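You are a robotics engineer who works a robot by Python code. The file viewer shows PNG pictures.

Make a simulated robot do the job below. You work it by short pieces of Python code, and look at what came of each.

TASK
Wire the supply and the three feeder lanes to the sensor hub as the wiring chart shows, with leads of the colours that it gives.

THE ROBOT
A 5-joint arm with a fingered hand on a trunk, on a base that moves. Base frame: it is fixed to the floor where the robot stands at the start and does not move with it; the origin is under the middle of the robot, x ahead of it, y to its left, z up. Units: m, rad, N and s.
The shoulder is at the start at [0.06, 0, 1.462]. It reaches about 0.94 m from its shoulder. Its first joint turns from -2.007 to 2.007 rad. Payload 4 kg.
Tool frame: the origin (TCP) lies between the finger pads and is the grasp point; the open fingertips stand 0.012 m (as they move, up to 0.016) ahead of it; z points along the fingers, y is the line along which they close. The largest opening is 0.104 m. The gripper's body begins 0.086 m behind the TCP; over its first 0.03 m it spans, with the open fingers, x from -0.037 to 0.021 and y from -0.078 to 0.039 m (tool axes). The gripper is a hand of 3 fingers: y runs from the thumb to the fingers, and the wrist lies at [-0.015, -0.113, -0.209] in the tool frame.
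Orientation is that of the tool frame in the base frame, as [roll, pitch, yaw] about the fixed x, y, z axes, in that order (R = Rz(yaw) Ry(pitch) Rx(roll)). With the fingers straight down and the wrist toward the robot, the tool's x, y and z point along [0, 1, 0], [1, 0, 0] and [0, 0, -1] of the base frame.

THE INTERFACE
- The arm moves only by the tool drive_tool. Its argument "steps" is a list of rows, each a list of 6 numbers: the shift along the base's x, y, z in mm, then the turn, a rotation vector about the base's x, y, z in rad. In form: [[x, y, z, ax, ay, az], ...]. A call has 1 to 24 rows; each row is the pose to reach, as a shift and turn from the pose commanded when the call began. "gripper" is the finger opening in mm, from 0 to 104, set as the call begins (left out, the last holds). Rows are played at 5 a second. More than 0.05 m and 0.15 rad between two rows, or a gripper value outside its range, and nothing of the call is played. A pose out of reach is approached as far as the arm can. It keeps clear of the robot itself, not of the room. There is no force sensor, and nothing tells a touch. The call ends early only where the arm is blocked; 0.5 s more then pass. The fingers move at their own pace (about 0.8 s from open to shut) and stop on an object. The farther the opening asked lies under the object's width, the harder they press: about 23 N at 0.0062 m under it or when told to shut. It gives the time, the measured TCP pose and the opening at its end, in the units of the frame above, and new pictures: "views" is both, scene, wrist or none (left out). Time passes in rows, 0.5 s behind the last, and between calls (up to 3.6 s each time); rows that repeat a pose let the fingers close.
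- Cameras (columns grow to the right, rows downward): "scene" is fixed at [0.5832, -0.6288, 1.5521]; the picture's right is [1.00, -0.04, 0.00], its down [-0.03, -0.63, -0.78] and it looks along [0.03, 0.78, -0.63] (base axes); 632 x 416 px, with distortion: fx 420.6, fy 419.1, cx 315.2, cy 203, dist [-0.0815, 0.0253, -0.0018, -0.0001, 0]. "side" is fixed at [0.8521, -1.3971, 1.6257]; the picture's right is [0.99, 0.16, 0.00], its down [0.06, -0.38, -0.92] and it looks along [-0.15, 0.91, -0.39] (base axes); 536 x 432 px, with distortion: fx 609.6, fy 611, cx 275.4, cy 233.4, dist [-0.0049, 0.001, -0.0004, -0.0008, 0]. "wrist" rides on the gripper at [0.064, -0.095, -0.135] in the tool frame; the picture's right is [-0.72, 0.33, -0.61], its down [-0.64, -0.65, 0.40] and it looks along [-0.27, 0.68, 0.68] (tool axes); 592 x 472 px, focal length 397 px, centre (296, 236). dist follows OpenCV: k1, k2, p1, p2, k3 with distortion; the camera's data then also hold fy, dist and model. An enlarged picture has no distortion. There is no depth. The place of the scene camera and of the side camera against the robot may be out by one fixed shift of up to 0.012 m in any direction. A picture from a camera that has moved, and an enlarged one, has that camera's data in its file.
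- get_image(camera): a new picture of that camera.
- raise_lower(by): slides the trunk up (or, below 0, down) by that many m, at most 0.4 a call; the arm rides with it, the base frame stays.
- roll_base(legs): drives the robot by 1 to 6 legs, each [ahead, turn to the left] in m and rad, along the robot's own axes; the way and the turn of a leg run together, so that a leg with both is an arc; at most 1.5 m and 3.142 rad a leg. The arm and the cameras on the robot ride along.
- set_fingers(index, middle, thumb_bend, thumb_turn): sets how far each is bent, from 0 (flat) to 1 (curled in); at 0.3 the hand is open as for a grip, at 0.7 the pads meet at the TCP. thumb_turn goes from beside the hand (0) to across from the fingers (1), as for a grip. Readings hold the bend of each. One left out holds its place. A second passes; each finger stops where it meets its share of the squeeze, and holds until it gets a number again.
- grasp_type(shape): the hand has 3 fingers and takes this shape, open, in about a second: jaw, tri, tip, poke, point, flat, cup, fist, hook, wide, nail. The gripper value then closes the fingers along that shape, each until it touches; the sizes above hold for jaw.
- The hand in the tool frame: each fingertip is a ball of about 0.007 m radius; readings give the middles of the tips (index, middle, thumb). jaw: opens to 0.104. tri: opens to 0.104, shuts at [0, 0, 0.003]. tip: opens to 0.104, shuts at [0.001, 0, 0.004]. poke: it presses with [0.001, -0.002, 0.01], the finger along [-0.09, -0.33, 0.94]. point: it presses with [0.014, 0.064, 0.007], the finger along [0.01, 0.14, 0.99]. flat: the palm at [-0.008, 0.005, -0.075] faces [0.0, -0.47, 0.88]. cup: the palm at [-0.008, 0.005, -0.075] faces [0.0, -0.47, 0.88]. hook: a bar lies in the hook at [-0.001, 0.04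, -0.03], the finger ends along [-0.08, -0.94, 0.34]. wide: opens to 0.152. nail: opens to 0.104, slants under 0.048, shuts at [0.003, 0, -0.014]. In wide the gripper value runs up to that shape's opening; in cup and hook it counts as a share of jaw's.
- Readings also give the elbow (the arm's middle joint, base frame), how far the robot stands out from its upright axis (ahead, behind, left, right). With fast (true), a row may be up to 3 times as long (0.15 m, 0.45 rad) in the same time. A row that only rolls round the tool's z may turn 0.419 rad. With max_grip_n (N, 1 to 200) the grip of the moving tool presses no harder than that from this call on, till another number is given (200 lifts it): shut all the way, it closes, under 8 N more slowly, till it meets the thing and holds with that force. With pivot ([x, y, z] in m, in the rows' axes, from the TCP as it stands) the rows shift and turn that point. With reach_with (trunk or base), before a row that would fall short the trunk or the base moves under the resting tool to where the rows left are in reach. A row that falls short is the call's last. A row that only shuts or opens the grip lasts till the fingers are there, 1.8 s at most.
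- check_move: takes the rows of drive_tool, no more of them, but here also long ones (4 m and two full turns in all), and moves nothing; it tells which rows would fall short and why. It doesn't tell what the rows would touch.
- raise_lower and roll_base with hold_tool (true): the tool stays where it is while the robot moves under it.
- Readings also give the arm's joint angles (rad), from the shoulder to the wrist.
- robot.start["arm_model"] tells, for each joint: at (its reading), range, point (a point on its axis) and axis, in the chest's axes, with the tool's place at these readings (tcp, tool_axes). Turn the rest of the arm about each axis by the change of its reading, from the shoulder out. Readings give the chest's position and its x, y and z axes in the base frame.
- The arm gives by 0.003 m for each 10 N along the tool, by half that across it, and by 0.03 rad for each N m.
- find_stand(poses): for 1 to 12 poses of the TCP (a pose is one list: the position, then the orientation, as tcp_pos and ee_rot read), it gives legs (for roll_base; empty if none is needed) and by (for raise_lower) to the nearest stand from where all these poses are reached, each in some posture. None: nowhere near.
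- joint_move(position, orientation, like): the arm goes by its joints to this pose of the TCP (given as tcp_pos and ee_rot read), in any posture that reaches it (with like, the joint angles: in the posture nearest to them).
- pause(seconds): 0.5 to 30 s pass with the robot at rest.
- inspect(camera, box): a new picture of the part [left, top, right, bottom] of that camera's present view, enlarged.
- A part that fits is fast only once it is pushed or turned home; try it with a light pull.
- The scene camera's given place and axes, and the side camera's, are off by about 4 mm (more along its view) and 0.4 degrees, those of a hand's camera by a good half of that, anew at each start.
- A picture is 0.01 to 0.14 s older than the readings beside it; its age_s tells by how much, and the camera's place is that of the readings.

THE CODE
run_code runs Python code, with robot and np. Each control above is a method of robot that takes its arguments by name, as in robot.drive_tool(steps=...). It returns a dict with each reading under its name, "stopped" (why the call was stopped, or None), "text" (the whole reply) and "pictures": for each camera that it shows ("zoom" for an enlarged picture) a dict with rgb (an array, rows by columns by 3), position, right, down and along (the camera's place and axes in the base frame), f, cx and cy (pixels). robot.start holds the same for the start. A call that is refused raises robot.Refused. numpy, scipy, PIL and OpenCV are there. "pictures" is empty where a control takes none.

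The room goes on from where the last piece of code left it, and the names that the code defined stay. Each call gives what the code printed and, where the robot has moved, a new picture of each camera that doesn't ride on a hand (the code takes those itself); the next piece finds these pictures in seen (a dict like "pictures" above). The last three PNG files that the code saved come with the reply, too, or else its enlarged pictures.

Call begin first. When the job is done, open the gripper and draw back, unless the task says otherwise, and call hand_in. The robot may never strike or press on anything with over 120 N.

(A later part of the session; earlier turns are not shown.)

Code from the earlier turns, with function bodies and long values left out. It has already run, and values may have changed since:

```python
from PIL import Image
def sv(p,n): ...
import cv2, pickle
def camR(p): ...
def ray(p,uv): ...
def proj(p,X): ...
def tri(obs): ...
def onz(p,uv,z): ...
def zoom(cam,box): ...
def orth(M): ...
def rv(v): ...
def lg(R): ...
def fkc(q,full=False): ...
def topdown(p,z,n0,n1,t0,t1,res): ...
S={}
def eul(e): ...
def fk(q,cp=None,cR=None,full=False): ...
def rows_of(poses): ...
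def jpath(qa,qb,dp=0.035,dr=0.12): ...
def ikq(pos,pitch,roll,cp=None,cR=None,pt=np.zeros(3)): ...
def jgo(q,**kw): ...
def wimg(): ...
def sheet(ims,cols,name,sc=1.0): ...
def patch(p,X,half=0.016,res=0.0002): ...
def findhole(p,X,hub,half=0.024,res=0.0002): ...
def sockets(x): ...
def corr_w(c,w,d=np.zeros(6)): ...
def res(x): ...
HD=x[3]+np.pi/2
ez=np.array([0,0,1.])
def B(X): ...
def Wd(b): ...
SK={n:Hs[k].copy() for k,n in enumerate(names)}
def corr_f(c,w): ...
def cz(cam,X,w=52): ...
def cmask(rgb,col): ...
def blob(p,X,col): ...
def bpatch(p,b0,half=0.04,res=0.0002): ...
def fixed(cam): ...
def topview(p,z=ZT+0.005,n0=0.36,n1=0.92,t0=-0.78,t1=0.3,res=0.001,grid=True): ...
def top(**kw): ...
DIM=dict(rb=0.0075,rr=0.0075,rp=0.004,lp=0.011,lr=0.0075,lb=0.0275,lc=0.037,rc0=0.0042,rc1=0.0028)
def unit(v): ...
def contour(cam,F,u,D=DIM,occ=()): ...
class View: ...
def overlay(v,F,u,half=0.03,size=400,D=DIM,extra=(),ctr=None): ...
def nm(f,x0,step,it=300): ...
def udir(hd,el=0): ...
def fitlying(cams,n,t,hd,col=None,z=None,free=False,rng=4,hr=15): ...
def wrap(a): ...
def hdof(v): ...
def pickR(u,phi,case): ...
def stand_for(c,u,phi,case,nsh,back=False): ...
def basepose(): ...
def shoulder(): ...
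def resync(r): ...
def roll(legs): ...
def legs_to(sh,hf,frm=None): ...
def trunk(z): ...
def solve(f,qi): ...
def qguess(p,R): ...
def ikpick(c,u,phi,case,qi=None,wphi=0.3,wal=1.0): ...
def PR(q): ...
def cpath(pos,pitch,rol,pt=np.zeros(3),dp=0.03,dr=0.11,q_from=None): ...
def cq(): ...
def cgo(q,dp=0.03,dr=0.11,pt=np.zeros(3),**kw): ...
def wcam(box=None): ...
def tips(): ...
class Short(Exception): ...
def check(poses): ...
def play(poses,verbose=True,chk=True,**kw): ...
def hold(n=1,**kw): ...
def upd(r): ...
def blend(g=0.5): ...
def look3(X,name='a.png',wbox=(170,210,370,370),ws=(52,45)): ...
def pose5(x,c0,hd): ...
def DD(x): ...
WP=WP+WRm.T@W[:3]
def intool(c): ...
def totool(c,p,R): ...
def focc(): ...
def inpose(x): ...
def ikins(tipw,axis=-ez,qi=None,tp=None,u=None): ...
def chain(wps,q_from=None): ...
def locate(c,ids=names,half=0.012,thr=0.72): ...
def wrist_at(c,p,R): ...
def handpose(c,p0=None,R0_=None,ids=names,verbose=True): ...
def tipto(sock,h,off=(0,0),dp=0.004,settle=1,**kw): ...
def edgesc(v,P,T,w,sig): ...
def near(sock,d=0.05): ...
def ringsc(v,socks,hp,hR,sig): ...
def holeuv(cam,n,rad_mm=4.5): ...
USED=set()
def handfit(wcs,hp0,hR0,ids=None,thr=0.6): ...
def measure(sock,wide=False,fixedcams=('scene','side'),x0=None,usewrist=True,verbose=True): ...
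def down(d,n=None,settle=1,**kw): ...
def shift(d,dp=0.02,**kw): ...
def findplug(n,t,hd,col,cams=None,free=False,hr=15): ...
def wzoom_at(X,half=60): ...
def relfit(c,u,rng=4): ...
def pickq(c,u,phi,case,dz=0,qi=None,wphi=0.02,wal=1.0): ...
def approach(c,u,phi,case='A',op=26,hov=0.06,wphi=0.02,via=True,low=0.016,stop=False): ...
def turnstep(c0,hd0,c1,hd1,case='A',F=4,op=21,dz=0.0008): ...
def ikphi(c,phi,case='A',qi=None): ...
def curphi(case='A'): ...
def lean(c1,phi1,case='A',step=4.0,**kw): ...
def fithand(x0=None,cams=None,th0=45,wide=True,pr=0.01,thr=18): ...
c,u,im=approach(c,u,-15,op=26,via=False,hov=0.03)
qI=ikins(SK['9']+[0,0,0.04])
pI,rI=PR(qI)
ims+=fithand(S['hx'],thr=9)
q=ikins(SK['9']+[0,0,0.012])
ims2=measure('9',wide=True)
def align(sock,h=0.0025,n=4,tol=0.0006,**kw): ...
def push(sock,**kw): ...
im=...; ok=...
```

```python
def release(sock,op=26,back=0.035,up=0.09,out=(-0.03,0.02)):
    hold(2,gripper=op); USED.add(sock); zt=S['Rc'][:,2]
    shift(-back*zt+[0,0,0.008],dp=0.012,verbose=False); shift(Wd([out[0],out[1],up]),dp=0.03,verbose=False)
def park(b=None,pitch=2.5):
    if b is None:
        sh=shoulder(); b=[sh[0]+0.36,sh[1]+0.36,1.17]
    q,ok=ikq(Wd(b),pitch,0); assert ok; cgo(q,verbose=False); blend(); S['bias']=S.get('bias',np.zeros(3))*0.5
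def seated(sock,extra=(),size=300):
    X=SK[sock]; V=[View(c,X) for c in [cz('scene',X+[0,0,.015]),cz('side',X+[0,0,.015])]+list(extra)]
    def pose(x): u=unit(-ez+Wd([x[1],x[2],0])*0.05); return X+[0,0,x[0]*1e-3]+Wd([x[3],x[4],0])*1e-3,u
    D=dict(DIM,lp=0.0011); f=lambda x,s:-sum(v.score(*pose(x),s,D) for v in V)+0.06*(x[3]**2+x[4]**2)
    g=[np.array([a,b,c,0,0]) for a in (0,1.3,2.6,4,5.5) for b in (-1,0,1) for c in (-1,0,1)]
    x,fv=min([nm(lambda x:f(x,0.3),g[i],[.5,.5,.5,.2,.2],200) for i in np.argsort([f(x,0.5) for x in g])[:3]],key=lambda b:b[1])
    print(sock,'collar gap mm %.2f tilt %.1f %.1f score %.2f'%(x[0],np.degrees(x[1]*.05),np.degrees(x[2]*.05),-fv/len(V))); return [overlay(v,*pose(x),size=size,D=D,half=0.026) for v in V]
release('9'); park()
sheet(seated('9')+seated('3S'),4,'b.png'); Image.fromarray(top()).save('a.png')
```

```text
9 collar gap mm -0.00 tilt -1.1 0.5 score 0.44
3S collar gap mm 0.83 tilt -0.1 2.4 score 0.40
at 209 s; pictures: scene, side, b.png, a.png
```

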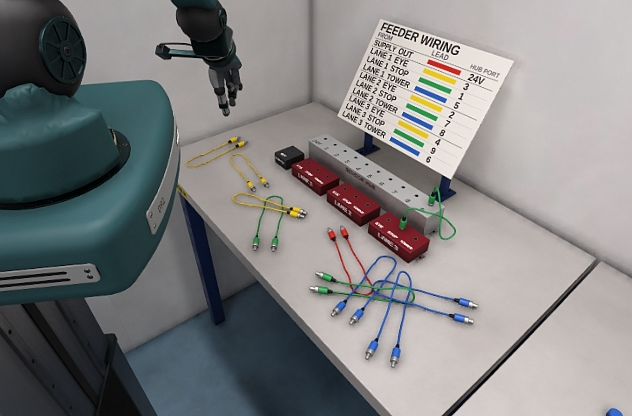

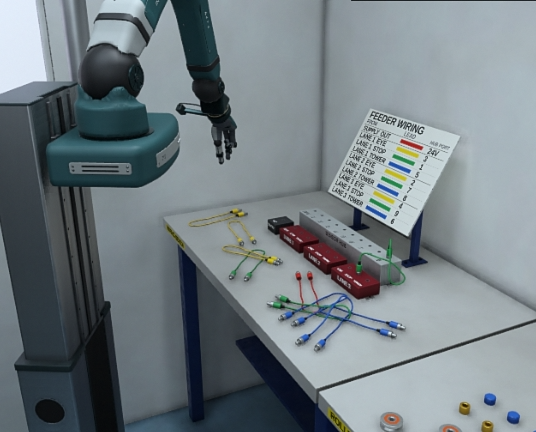

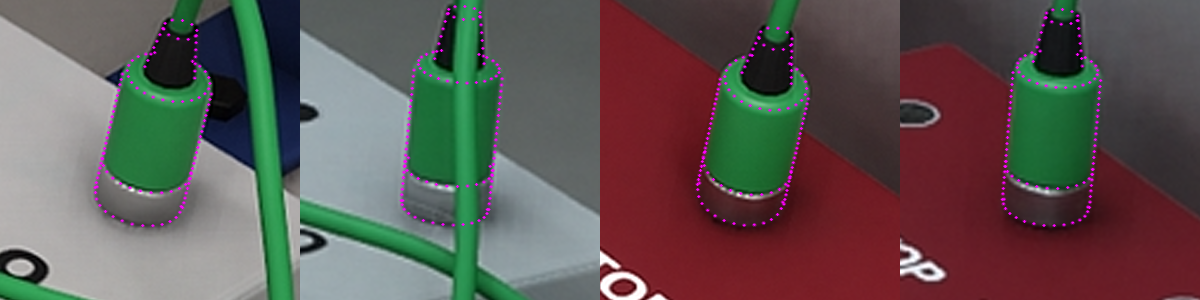

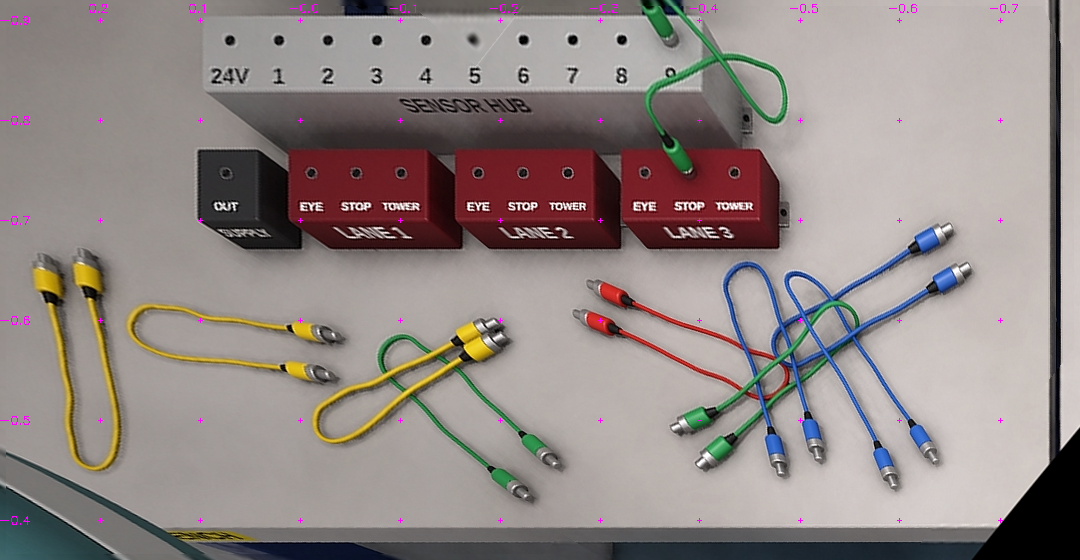

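```python
q,ok=ikq(Wd([0.50,-0.60,1.0]),2.55,0.0); assert ok
play(chain([([0.55,-0.45,1.12],2.55,0),([0.53,-0.62,1.02],2.6,0.0)]),verbose=False); blend()
X=Wd([0.57,-0.51,0.865]); sv(wzoom_at(X,110),'a.png'); sv(cz('scene',X,52),'b.png')
```

```text
at 214 s; pictures: scene, side, a.png, b.png
```

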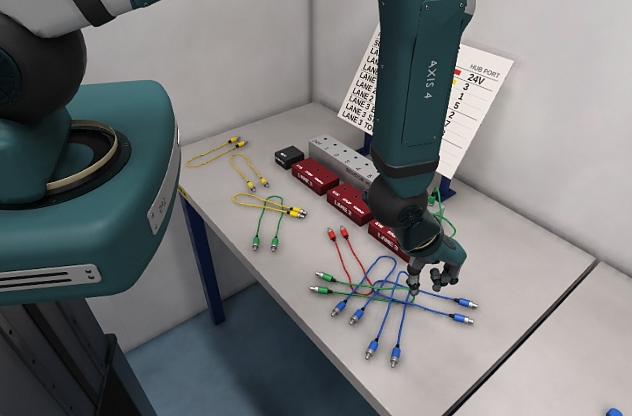

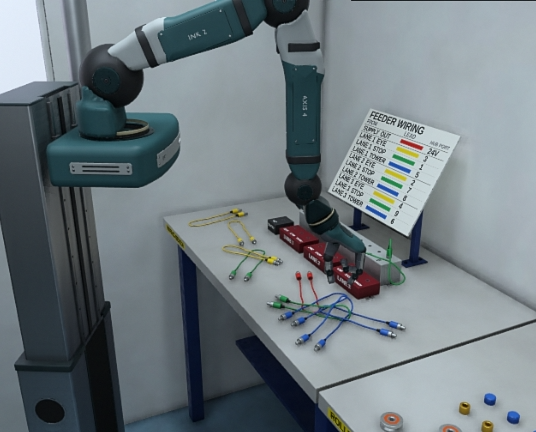

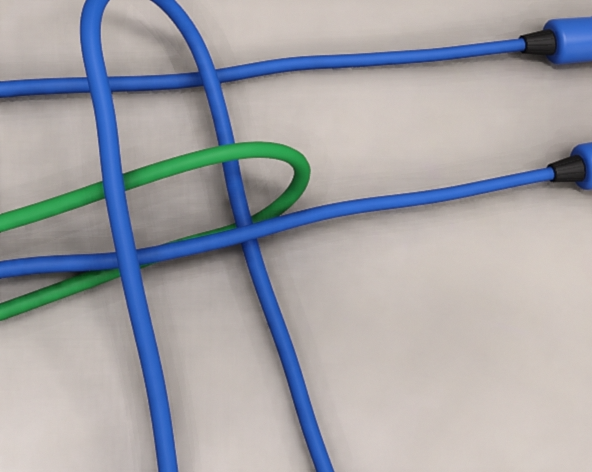

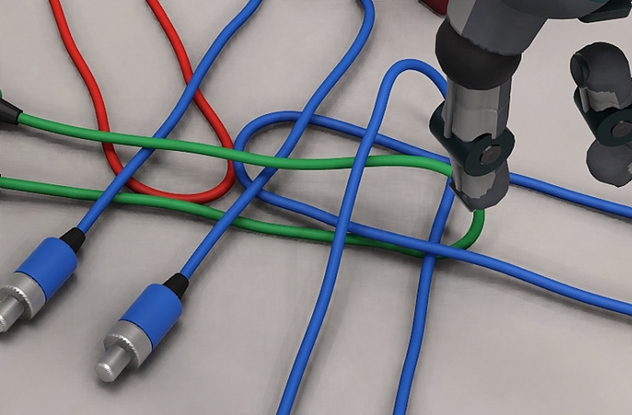

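```python
import contextlib
@contextlib.contextmanager
def whatif(sh,hf,cz_):
    sv_=(S['cp'].copy(),S['cR'].copy()); R=rv([0,0,HD+np.radians(hf)]); S['cR']=R; S['cp']=Wd([sh[0],sh[1],cz_])-R@[0.06,0,0]
    try: yield
    finally: S['cp'],S['cR']=sv_
play(chain([([0.56,-0.45,1.15],2.55,0)]),verbose=False); park()
c,u,im=findplug(0.452,-0.585,-162,'b'); sheet(im,2,'a.png')
for ph in (45,52):
  sh=stand_for(c,u,ph,'A',0.13,back=True)
  for z in (1.35,1.28,1.22):
    with whatif(sh,-25,z):
        q,info=ikpick(c,u,ph,'A',wphi=0.02); q2,i2=ikpick(c+[0,0,.06],u,ph,'A',wphi=0.02); p,R,pts=fk(q,full=True); print(z,q,info,q2[3],i2['poserr'],'elbow',B(pts[2]),'cam',B(p+R@WP))
```

```text
plug centre [ 0.46   -0.5831  0.868 ] hd -158.3 el 0.0 score 0.55
armdir -25.1 wrist [ 0.6521 -0.6289  1.0075] L 0.577 shoulder [ 0.13   -0.3841]
1.35 [ 0.0014  1.7106  0.7751  1.6272 -2.1115] {'poserr': 0.0, 'hderr': 0.0, 'alpha': -0.0, 'phi': 45.1} 1.5882061015909772 0.0 elbow [ 0.4296 -0.5245  1.2657] cam [ 0.5429 -0.6509  1.0086]
1.28 [ 0.0014  1.4748  1.0511  1.5871 -2.1115] {'poserr': 0.0, 'hderr': 0.0, 'alpha': -0.0, 'phi': 45.1} 1.601836660338742 0.0 elbow [ 0.4391 -0.529   1.2753] cam [ 0.5429 -0.6509  1.0086]
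1.22 [ 0.0014  1.3087  1.2024  1.6018 -2.1114] {'poserr': 0.0, 'hderr': 0.0, 'alpha': -0.0, 'phi': 45.1} 1.6456418979053904 0.0 elbow [ 0.4356 -0.5274  1.2718] cam [ 0.5429 -0.6509  1.0086]
armdir -22.0 wrist [ 0.6668 -0.623   0.9868] L 0.579 shoulder [ 0.13  -0.406]
1.35 [-0.0527  1.8141  0.6204  1.7648 -2.0091] {'poserr': 0.0, 'hderr': 0.0, 'alpha': -0.0, 'phi': 52.1} 1.6911576681159501 0.0 elbow [ 0.427  -0.5261  1.232 ] cam [ 0.5585 -0.6447  1.0012]
1.28 [-0.0528  1.5452  0.9672  1.687  -2.0091] {'poserr': 0.0, 'hderr': 0.0, 'alpha': -0.0, 'phi': 52.1} 1.6877783460234208 0.0 elbow [ 0.4454 -0.5335  1.2513] cam [ 0.5585 -0.6447  1.0012]
1.22 [-0.0528  1.3698  1.1418  1.6878 -2.009 ] {'poserr': 0.0, 'hderr': 0.0, 'alpha': -0.0, 'phi': 52.1} 1.7215446902059584 0.0 elbow [ 0.4452 -0.5334  1.2511] cam [ 0.5585 -0.6447  1.0012]
at 219 s; pictures: scene, side, a.png
```

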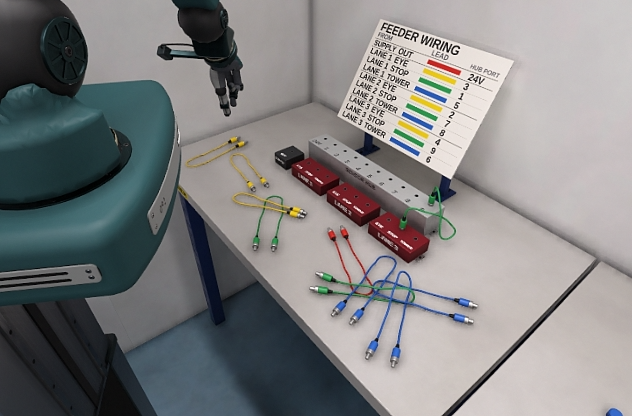

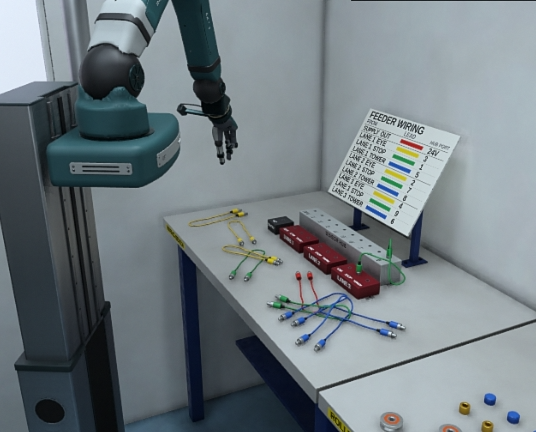

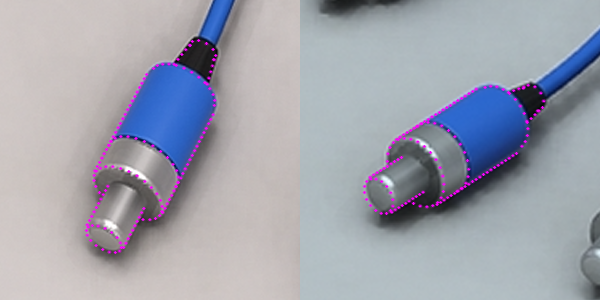

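```python
roll(legs_to([0.13,-0.406],-25)); trunk(1.34) if False else None
play(chain([([0.58,-0.35,1.25],2.5,0)]),verbose=False); trunk(1.33); S['bias']=np.array([0,0,0.001])
print(B(S['p']))
play(chain([([0.55,-0.50,1.08],3.0,-1.0),([0.50,-0.57,1.02],3.7,-1.8)]),gripper=26); blend()
c,u,im=approach(c,u,52,op=26,via=False)
c2,u2,sc_,im2=relfit(c,u); sheet([im,im2,cz('side',c,45)['rgb'][36:396]],3,'a.png'); print(tips())
```

```text
base [ 0.0708 -0.3784] hd -25.2 shoulder [ 0.1274 -0.405   1.461 ]
[ 0.5791 -0.3486  1.1193]
t 235.7 pB [ 0.4985 -0.5703  1.0198] err mm [-1.5 -0.3 -0.2] rot [-0.003  0.004 -0.004] q [-0.115  0.991  1.55   1.161 -1.796] gap 0.0255 cz 1.3308
{'poserr': 0.0, 'hderr': -0.0, 'alpha': 0.0, 'phi': 52.0}
 wrist sees offset [-1.  -2.1  0.4] score 0.39
t 239.8 pB [ 0.4631 -0.5847  0.8708] err mm [ 1.1 -0.7  1.5] rot [-0.006 -0.004 -0.002] q [-0.052  1.702  0.778  1.693 -2.033] gap 0.0256 cz 1.3309
{'poserr': 0.0, 'hderr': -0.0, 'alpha': 0.0, 'phi': 50.0} gap 0.0256
 wrist sees offset [ 1.2 -0.5 -0.5] score 0.64
[[ 0.0002  0.0204  0.0044]
 [-0.0092 -0.0049 -0.0465]
 [ 0.0008 -0.0209  0.0021]]
at 240 s; pictures: scene, side, a.png
```

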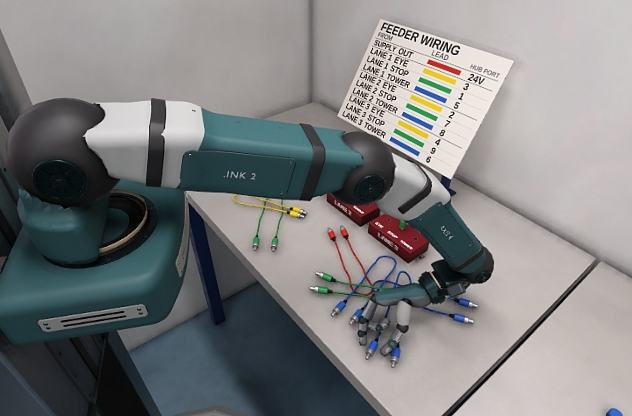

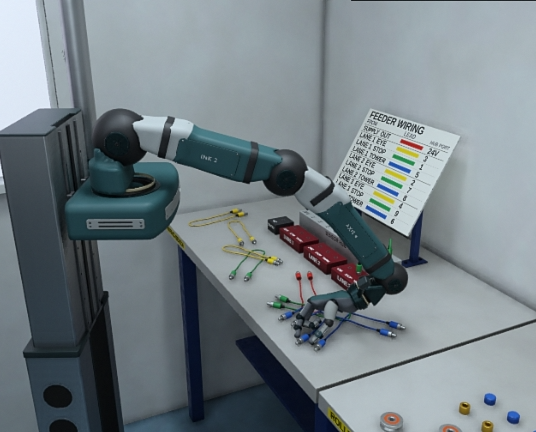

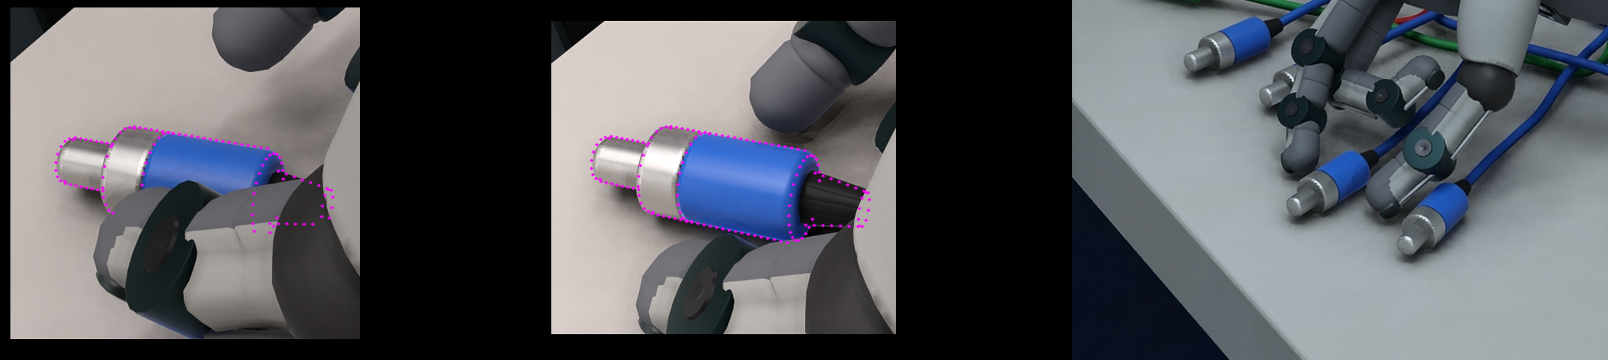

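```python
shift([0,0,-0.001],verbose=False); hold(3,gripper=0,max_grip_n=30); ims=fithand(th0=40,thr=6)
P=chain([([0.47,-0.58,0.91],*PR(cq()),0.015),([0.52,-0.56,0.98],3.3,-1.6),([0.60,-0.53,1.04],2.4,-1.0),([0.68,-0.49,1.10],2.1,-0.85)])
play(P); a=cz('scene',Wd([0.58,-0.52,0.92]),100); a2=cz('side',Wd([0.58,-0.52,0.96]),90)
ims+=fithand(S['hx'],thr=9)
sheet([a['rgb'],a2['rgb']],2,'a.png'); sheet(ims,2,'b.png',0.8)
```

```text
in hand: ahead 16.6 side -0.7 y -1.0 theta 38.3 yaw 1.8 score 0.43 gap 0.0109
t 247.5 pB [ 0.6803 -0.4899  1.1003] err mm [0.3 0.1 0.3] rot [ 0.003  0.002 -0.004] q [-0.318  0.658  2.197 -0.757 -0.845] gap 0.01 cz 1.3308
in hand: ahead 16.7 side -0.3 y -1.2 theta 40.1 yaw 2.6 score 0.43 gap 0.01
at 247 s; pictures: scene, side, a.png, b.png
```

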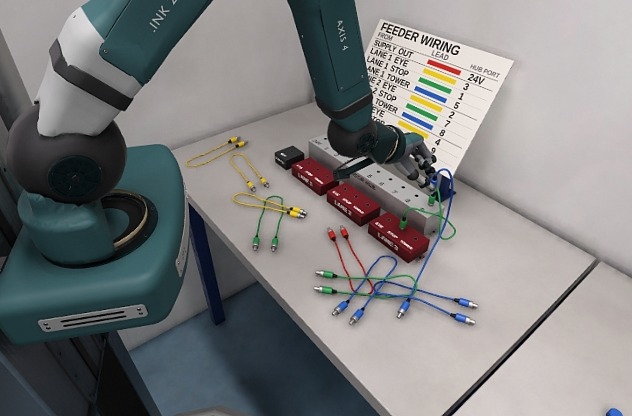

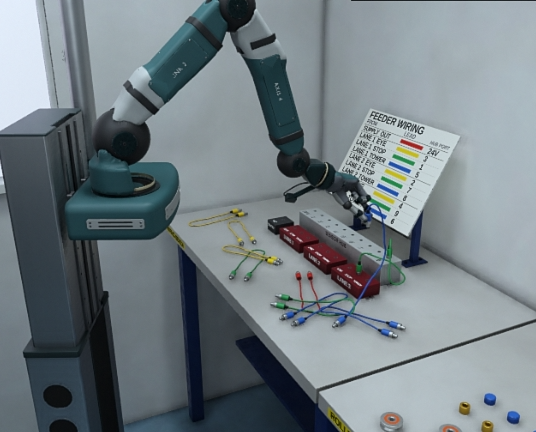

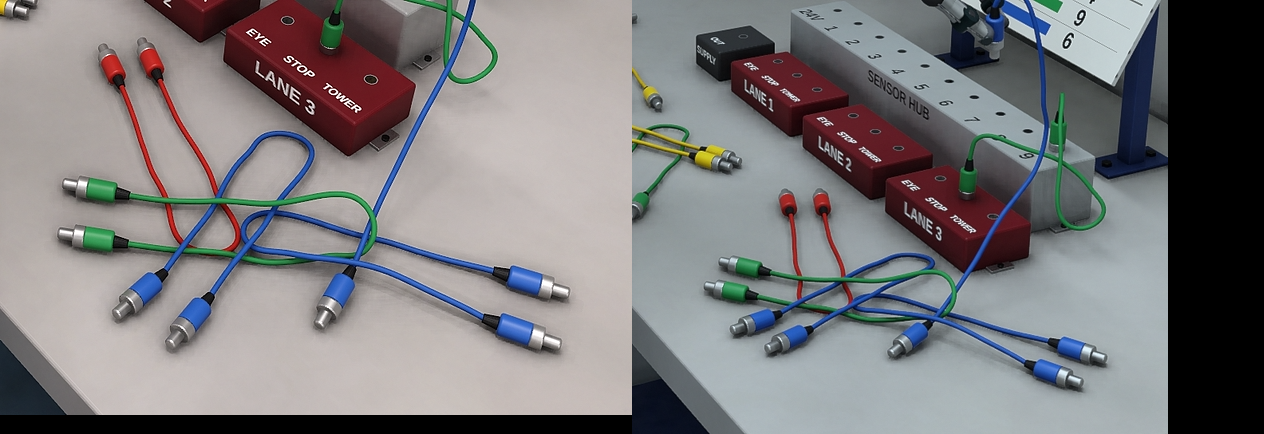

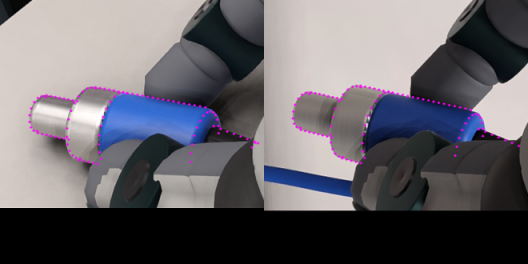

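```python
play(chain([([0.76,-0.50,1.13],2.1,-0.85,0.012)]),verbose=False); a=cz('scene',Wd([0.6,-0.52,0.92]),100)
play(chain([([0.72,-0.51,1.25],2.1,-0.85,0.015)])); a2=cz('scene',Wd([0.6,-0.52,0.92]),100)
sheet([a['rgb'],a2['rgb']],2,'a.png')
```

```text
t 252.1 pB [ 0.72   -0.511   1.2506] err mm [ 0.  -1.   0.6] rot [ 0.001 -0.002 -0.003] q [-0.293  0.349  2.065 -0.316 -0.85 ] gap 0.0116 cz 1.3307
at 252 s; pictures: scene, side, a.png
```

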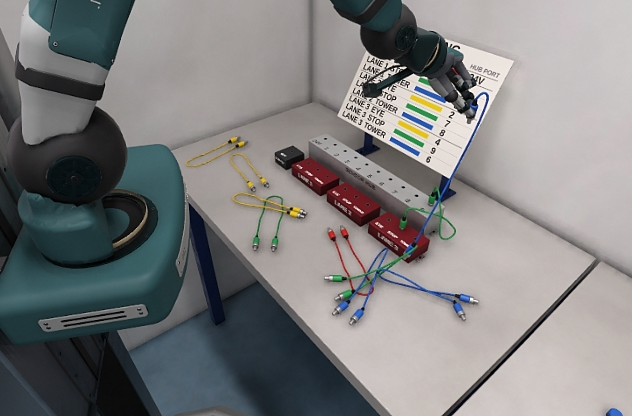

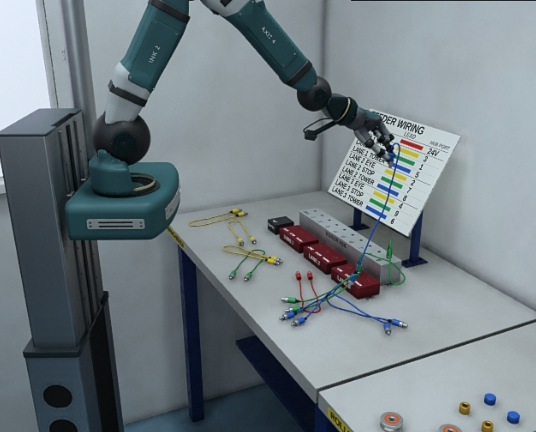

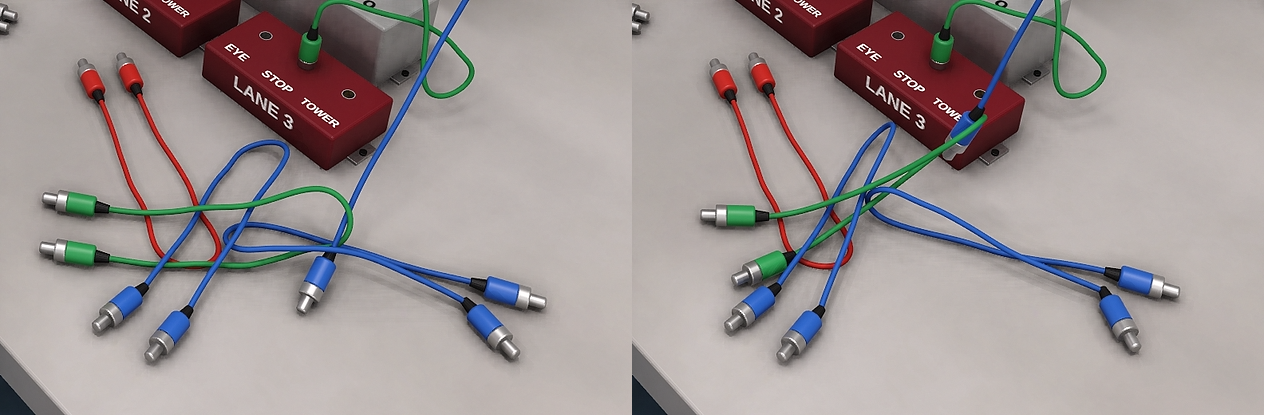

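```python
play(chain([([0.66,-0.46,1.24],2.2,-0.85,0.012)]),verbose=False); a=cz('scene',Wd([0.6,-0.5,0.92]),80)
play(chain([([0.61,-0.43,1.24],2.35,-0.85,0.012)])); a2=cz('scene',Wd([0.6,-0.5,0.92]),80)
sheet([a['rgb'],a2['rgb']],2,'a.png')
```

```text
t 259.8 pB [ 0.61   -0.4304  1.2414] err mm [-0.  -0.4  1.4] rot [ 0.002 -0.003 -0.001] q [-0.424  0.096  2.3   -0.049 -0.852] gap 0.0101 cz 1.3308
at 260 s; pictures: scene, side, a.png
```

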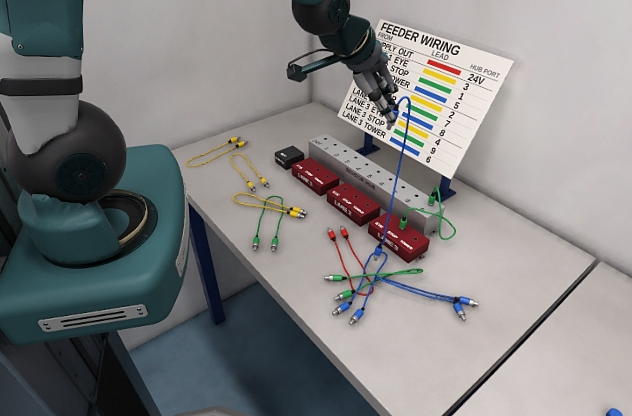

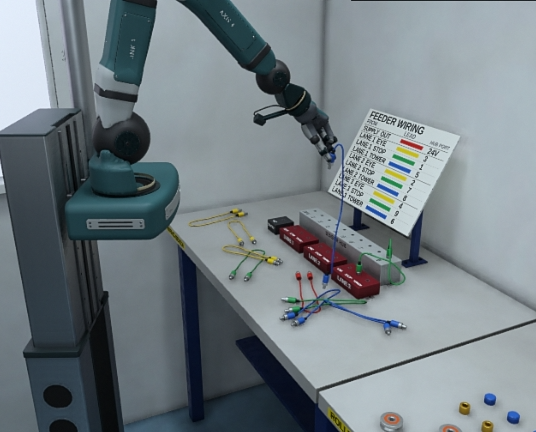

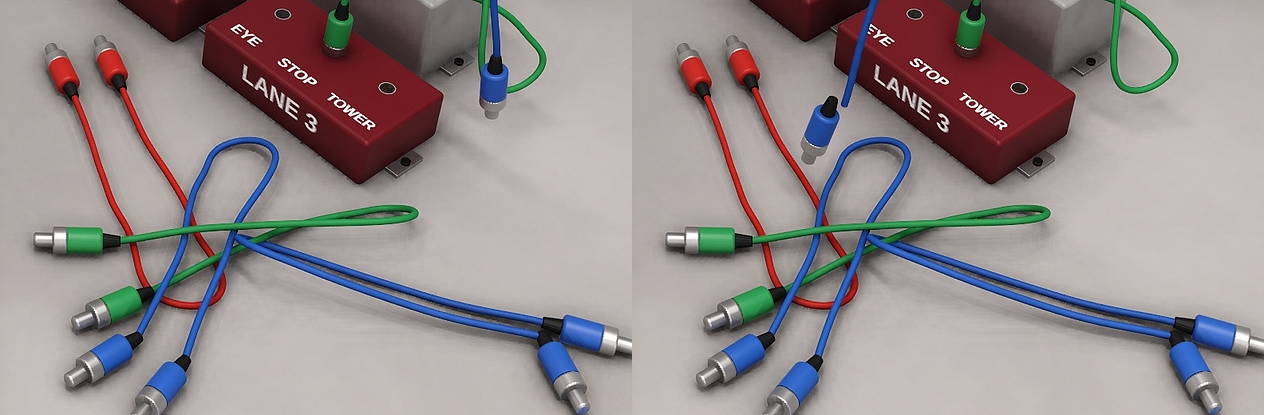

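```python
def hanging(col,guess):
    """triangulate the hanging plug near guess (world)"""
    out=[]
    cs=[cz('scene',guess,70),cz('side',guess,55)]
    for c in cs:
        s_=c['f']/((guess-c['position'])@c['along']); m=cmask(c['rgb'],col).astype(np.uint8); k=max(3,int(s_*0.008)|1)
        m=cv2.morphologyEx(m,cv2.MORPH_OPEN,cv2.getStructuringElement(cv2.MORPH_ELLIPSE,(k,k))); n,lab,st,ce=cv2.connectedComponentsWithStats(m); out.append(ce[1:])
    best=None
    for a in out[0]:
        for b in out[1]:
            X,e=tri([(cs[0],a),(cs[1],b)]); cost=e[0]+np.linalg.norm((X-guess)*[1,1,.5])*40
            if best is None or cost<best[0]: best=(cost,X,e)
    print('hanging plug',B(best[1]),best[2],'tcp',B(S['pc'])); return best[1],cs
play(chain([([0.56,-0.22,1.24],2.35,-0.85,0.012)]),verbose=False); hold(12)
X,cs=hanging('b',S['pc']+Wd([0.02,-0.03,-0.31])); sheet([cs[0]['rgb'],cs[1]['rgb']],2,'a.png',0.7); im=fithand(S['hx'],thr=9)
```

```text
hanging plug [ 0.616  -0.229   0.9113] [7.35, 7.35] tcp [ 0.56 -0.22  1.24]
in hand: ahead 16.2 side -0.5 y -1.4 theta 44.7 yaw 0.8 score 0.43 gap 0.01
at 271 s; pictures: scene, side, a.png
```

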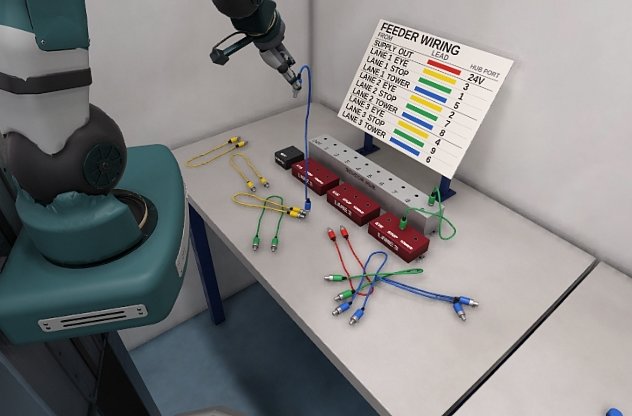

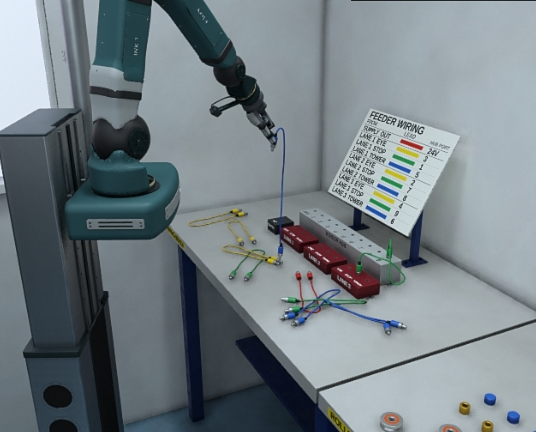

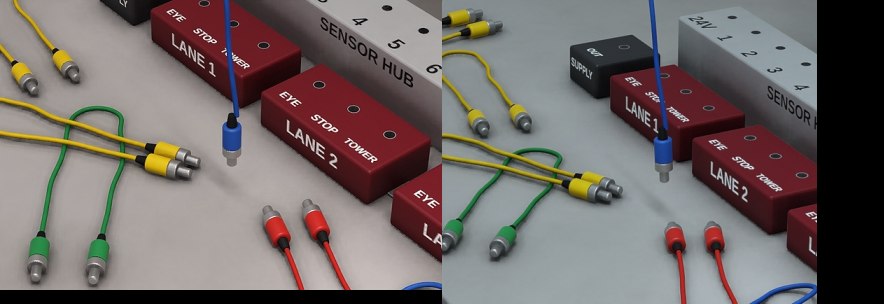

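```python
def hover(sock,h=0.012,via=(),**kw):
    qI=ikins(SK[sock]+[0,0,0.05]); p,R=fk(qI); play(chain(list(via)+[(B(p),*PR(qI))]),verbose=False); blend(); im=fithand(S['hx'],thr=9)
    q=ikins(SK[sock]+[0,0,h]-S['bias']); cgo(q,pt=S['tip'],dp=0.015,verbose=False); blend(0.3); hold(1)
    return measure(sock,wide=True,**kw)
play(chain([([0.505,-0.225,1.235],2.5,-0.85,0.008),([0.505,-0.225,1.212],2.5,-0.85,0.008),([0.50,-0.26,1.18],2.5,-0.85,0.01),([0.53,-0.36,1.08],2.3,-0.85,0.02)]),verbose=False)
a=cz('scene',Wd([0.56,-0.3,0.9]),80)
im=hover('2T',via=[([0.66,-0.36,1.03],2.1,-0.85)]); sheet(im,3,'a.png'); sheet([a['rgb'],cz('scene',Wd([0.6,-0.3,0.9]),80)['rgb']],2,'b.png',0.8)
```

```text
Traceback (most recent call last):
  File "code57", line 5, in <module>
    play(chain([([0.505,-0.225,1.235],2.5,-0.85,0.008),([0.505,-0.225,1.212],2.5,-0.85,0.008),([0.50,-0.26,1.18],2.5,-0.85,0.01),([0.53,-0.36,1.08],2.3,-0.85,0.02)]),verbose=False)
         ~~~~~^^^^^^^^^^^^^^^^^^^^^^^^^^^^^^^^^^^^^^^^^^^^^^^^^^^^^^^^^^^^^^^^^^^^^^^^^^^^^^^^^^^^^^^^^^^^^^^^^^^^^^^^^^^^^^^^^^^^^^^^^^^^^^^^^^^^^^^^^^^^^^^^^^^^^^^
  File "code28", line 4, in chain
    pos,pi_,ro_=w[:3]; P+=cpath(Wd(pos),pi_,ro_,dp=w[3] if len(w)>3 else 0.03,q_from=qa); qa,ok=ikq(Wd(pos),pi_,ro_)
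                          ~~~~~^^^^^^^^^^^^^^^^^^^^^^^^^^^^^^^^^^^^^^^^^^^^^^^^^^^^^^^^^
  File "code16", line 22, in cpath
    s=k/n; q,ok=ikq(pa+(pos-pa)*s,pia+(pitch-pia)*s,roa+(rol-roa)*s,pt=pt); assert ok,('unreachable',k,n,q); P.append(fk(q))
                                                                                   ^^
AssertionError: ('unreachable', 3, 8, array([-0.7572,  0.193 ,  2.56  , -0.3279, -0.85  ]))
at 271 s; pictures: none, as the robot has not moved
```

```python
play(chain([([0.51,-0.225,1.235],2.65,-0.85,0.008),([0.51,-0.225,1.212],2.65,-0.85,0.008),([0.505,-0.26,1.18],2.7,-0.85,0.01),([0.56,-0.36,1.08],2.55,-0.85,0.02)]),verbose=False)
a=cz('scene',Wd([0.56,-0.3,0.9]),80)
im=hover('2T',via=[([0.68,-0.36,1.03],2.15,-0.85)]); sheet(im,3,'a.png'); sheet([a['rgb'],cz('scene',Wd([0.6,-0.3,0.9]),80)['rgb']],2,'b.png',0.8)
```

```text
in hand: ahead 16.4 side -0.2 y -0.7 theta 44.1 yaw -1.4 score 0.48 gap 0.0112
 holes 9 [('2S', 0.81, 0.13), ('2T', 0.78, 0.12), ('2S', 0.81, 0.06), ('2T', 0.87, 0.15)] sd [0.17 0.09 0.14]
ahead 16.0 side -0.3 y -0.7 th 43.6 yaw -2.4 scores [0.35 0.25 0.36] hand-cmd [2.  1.8 0.8] | TIP [ 2.19  1.   12.24] tilt [ 0.2 -1.2] gap 0.0113
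at 284 s; pictures: scene, side, a.png, b.png
```

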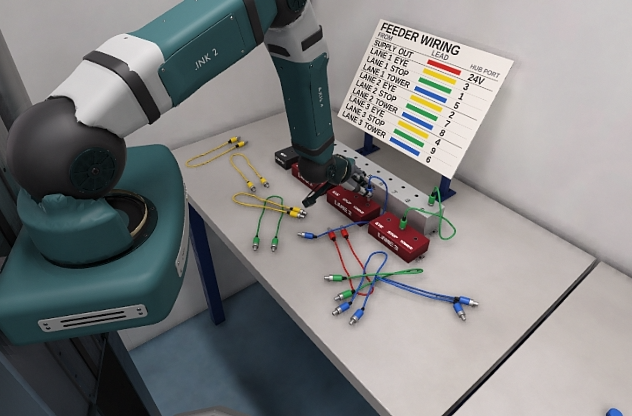

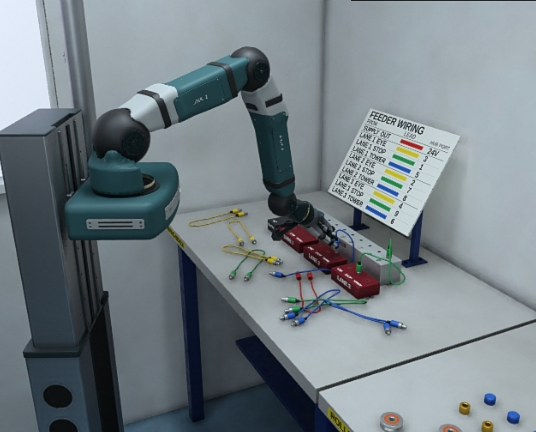

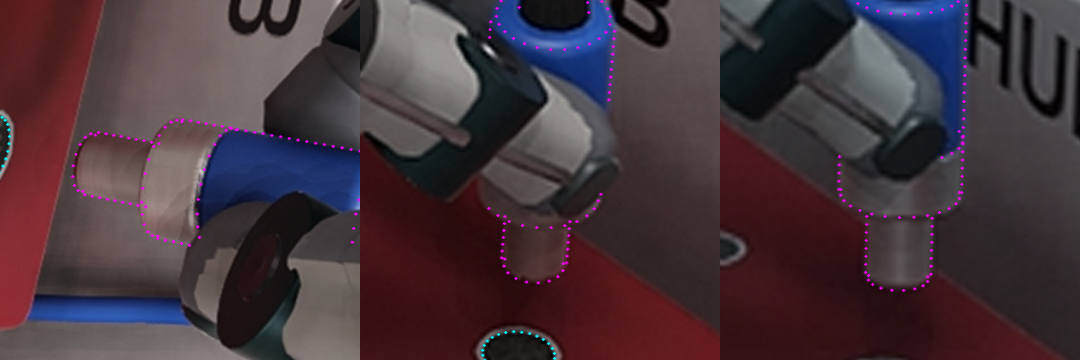

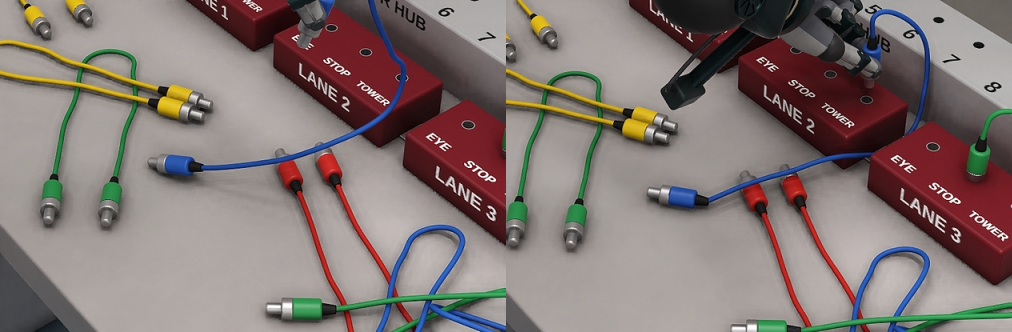

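```python
def insert(sock,**kw):
    ok,im=align(sock,**kw)
    if ok:
        ok,im2=push(sock,**kw); im+=im2
    print('inserted',ok); return ok,im
ok,im=insert('2T'); sheet(im,6 if len(im)==6 else 3,'b.png',0.7)
if ok:
    release('2T'); park(); seated('2T'); Image.fromarray(top()).save('a.png')
```

```text
holes 11 [('2S', 0.78, 0.08), ('2T', 0.61, 0.08), ('4', 0.89, 0.34), ('6', 0.89, 0.45), ('2S', 0.81, 0.11), ('2T', 0.67, 0.07)] sd [0.22 0.09 0.14]
ahead 16.4 side -1.8 y -0.9 th 42.4 yaw -0.7 scores [0.35 0.24 0.32] hand-cmd [1.2 2.8 1.1] | TIP [0.51 1.26 2.42] tilt [1.8 0.9] gap 0.0127
 holes 10 [('2S', 0.76, 0.15), ('6', 0.74, 0.7), ('2S', 0.84, 0.03), ('2T', 0.7, 0.04)] sd [0.18 0.09 0.13]
ahead 16.3 side -1.5 y -1.1 th 41.9 yaw -0.7 scores [0.35 0.23 0.31] hand-cmd [2.  2.9 0.1] | TIP [ 0.64 -0.09  1.64] tilt [ 0.5 -0.5] gap 0.0127
 holes 10 [('2S', 0.72, 0.14), ('2S', 0.77, 0.07), ('2T', 0.66, 0.03)] sd [0.17 0.1  0.12]
ahead 16.3 side -1.3 y -1.3 th 41.6 yaw -0.4 scores [0.35 0.24 0.32] hand-cmd [1.6 2.4 0.6] | TIP [-0.26 -0.45  3.04] tilt [0.4 0. ] gap 0.0127
 holes 7 [('4', 0.95, 0.31), ('2S', 0.77, 0.11), ('2S', 0.81, 0.06)] sd [0.15 0.12 0.15]
ahead 16.4 side -1.1 y -0.7 th 41.9 yaw -0.7 scores [0.28 0.24 0.28] hand-cmd [1.9 3.  1.8] | TIP [-0.12 -0.21 -4.67] tilt [ 0.2 -0. ] gap 0.0109
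lag 1.3
 holes 7 [('2S', 0.71, 0.15), ('2S', 0.72, 0.1)] sd [0.19 0.19 0.13]
ahead 16.2 side -2.5 y -0.7 th 41.5 yaw -1.8 scores [0.24 0.22 0.21] hand-cmd [0.9 3.3 7.3] | TIP [  0.75  -0.4  -11.03] tilt [ 0.  -1.1] gap 0.01
lag 5.3
inserted True
2T collar gap mm 0.26 tilt -1.6 -1.6 score 0.41
at 297 s; pictures: scene, side, b.png, a.png
```

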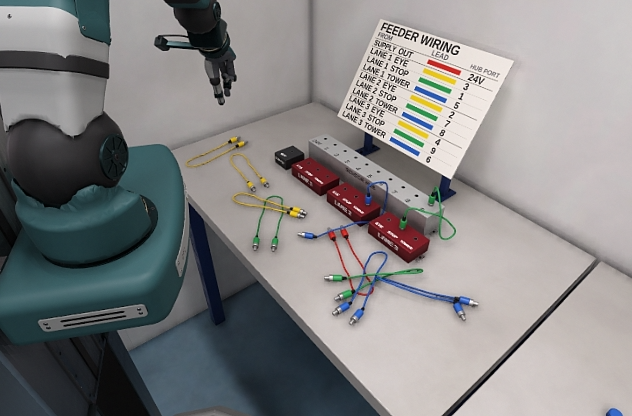

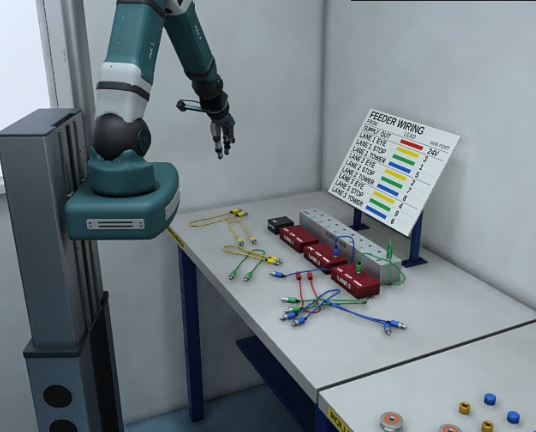

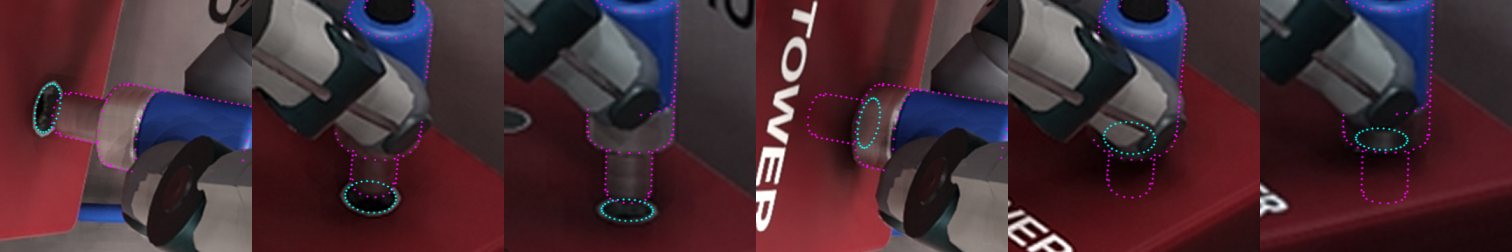

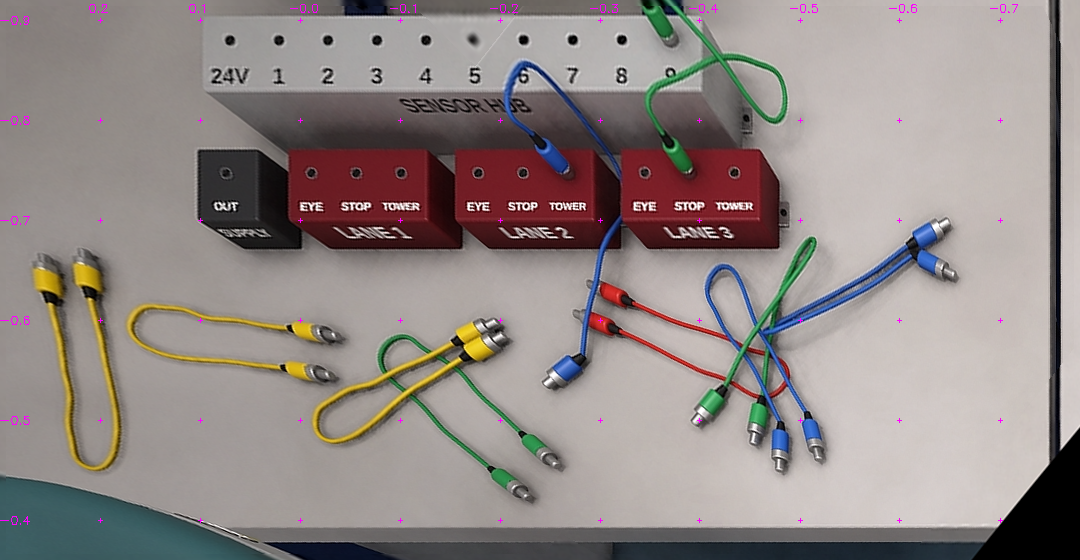

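```python
def pivot(c,phi=62,F=8,dz=0.0015,case='A'):
    ims=fithand(th0=90-curphi(),thr=6); th=S['hx'][3]*3
    lean(c+[0,0,dz-S['bias'][2]],phi,verbose=False); hold(3,gripper=0,max_grip_n=30); ims+=fithand(th0=min(th,90-phi+17),thr=12); return ims
trunk(1.42)
c,u,im=findplug(0.55,-0.267,128,'b'); 
c,u,im2=approach(c,u,-15,op=28)
hold(3,gripper=0,max_grip_n=8); ims=pivot(c); shift([0,0,0.04],dp=0.015,verbose=False)
sheet(im+[im2]+ims,5,'a.png',0.8)
```

```text
plug centre [ 0.5535 -0.2664  0.868 ] hd 127.8 el 0.0 score 0.53
{'poserr': 0.0, 'hderr': -0.0, 'alpha': -0.0, 'phi': -15.6}
 wrist sees offset [-1.7 -1.6  0. ] score 0.52
t 305.3 pB [ 0.552  -0.2688  0.8724] err mm [ 0.5 -1.3  0.5] rot [0.002 0.    0.   ] q [-0.757  1.417  1.88  -0.85  -0.436] gap 0.0285 cz 1.4187
{'poserr': 0.0, 'hderr': -0.0, 'alpha': -0.0, 'phi': -15.7} gap 0.0285
in hand: ahead 16.2 side -2.0 y -0.9 theta 102.8 yaw 0.0 score 0.46 gap 0.0074
in hand: ahead 17.1 side 0.2 y -1.0 theta 41.9 yaw -4.9 score 0.39 gap 0.0071
at 313 s; pictures: scene, side, a.png
```

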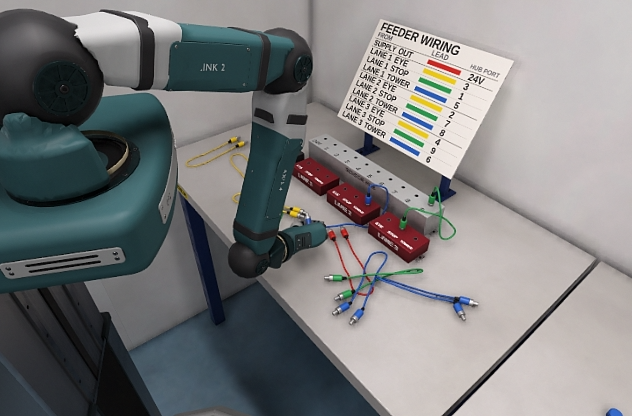

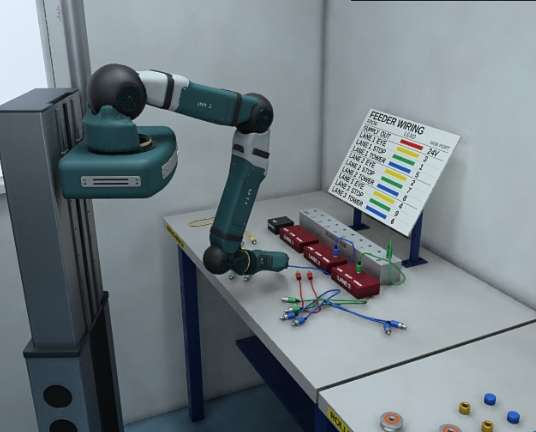

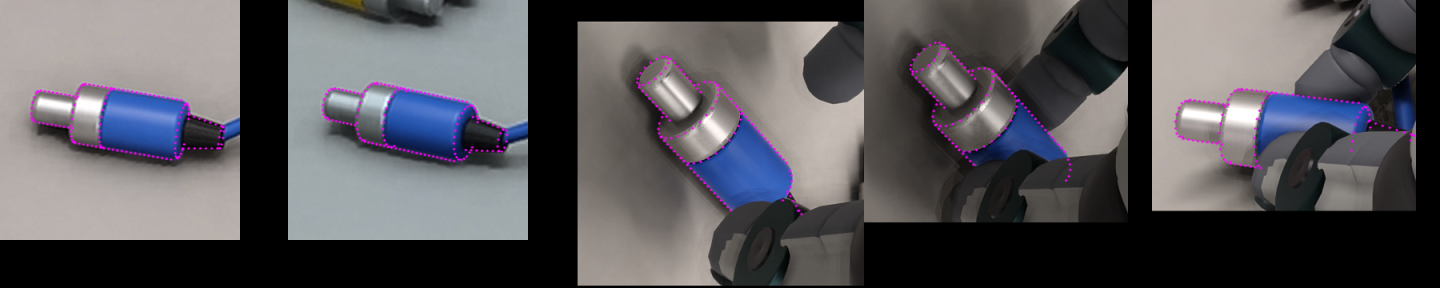

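```python
im=hover('8',via=[([0.61,-0.31,1.01],2.1,0.4),([0.71,-0.35,1.09],2.1,-0.4),([0.79,-0.37,1.06],2.1,-0.9)])
sheet(im,3,'a.png'); sheet([cz('scene',Wd([0.77,-0.38,0.95]),70)['rgb'],cz('side',Wd([0.77,-0.38,0.95]),55)['rgb'],wcam()['rgb']],3,'b.png',0.8)
```

```text
in hand: ahead 16.5 side 0.9 y -1.4 theta 43.5 yaw -6.5 score 0.40 gap 0.0063
 holes 4 [('8', 0.94, 0.12), ('7', 0.97, 0.08), ('8', 0.94, 0.04)] sd [0.34 0.11 0.19]
ahead 16.6 side 0.4 y -1.2 th 44.6 yaw -8.3 scores [0.38 0.14 0.28] hand-cmd [1.6 2.3 1.2] | TIP [ 1.58  0.52 12.09] tilt [-2.2 -0.5] gap 0.0046
at 319 s; pictures: scene, side, a.png, b.png
```

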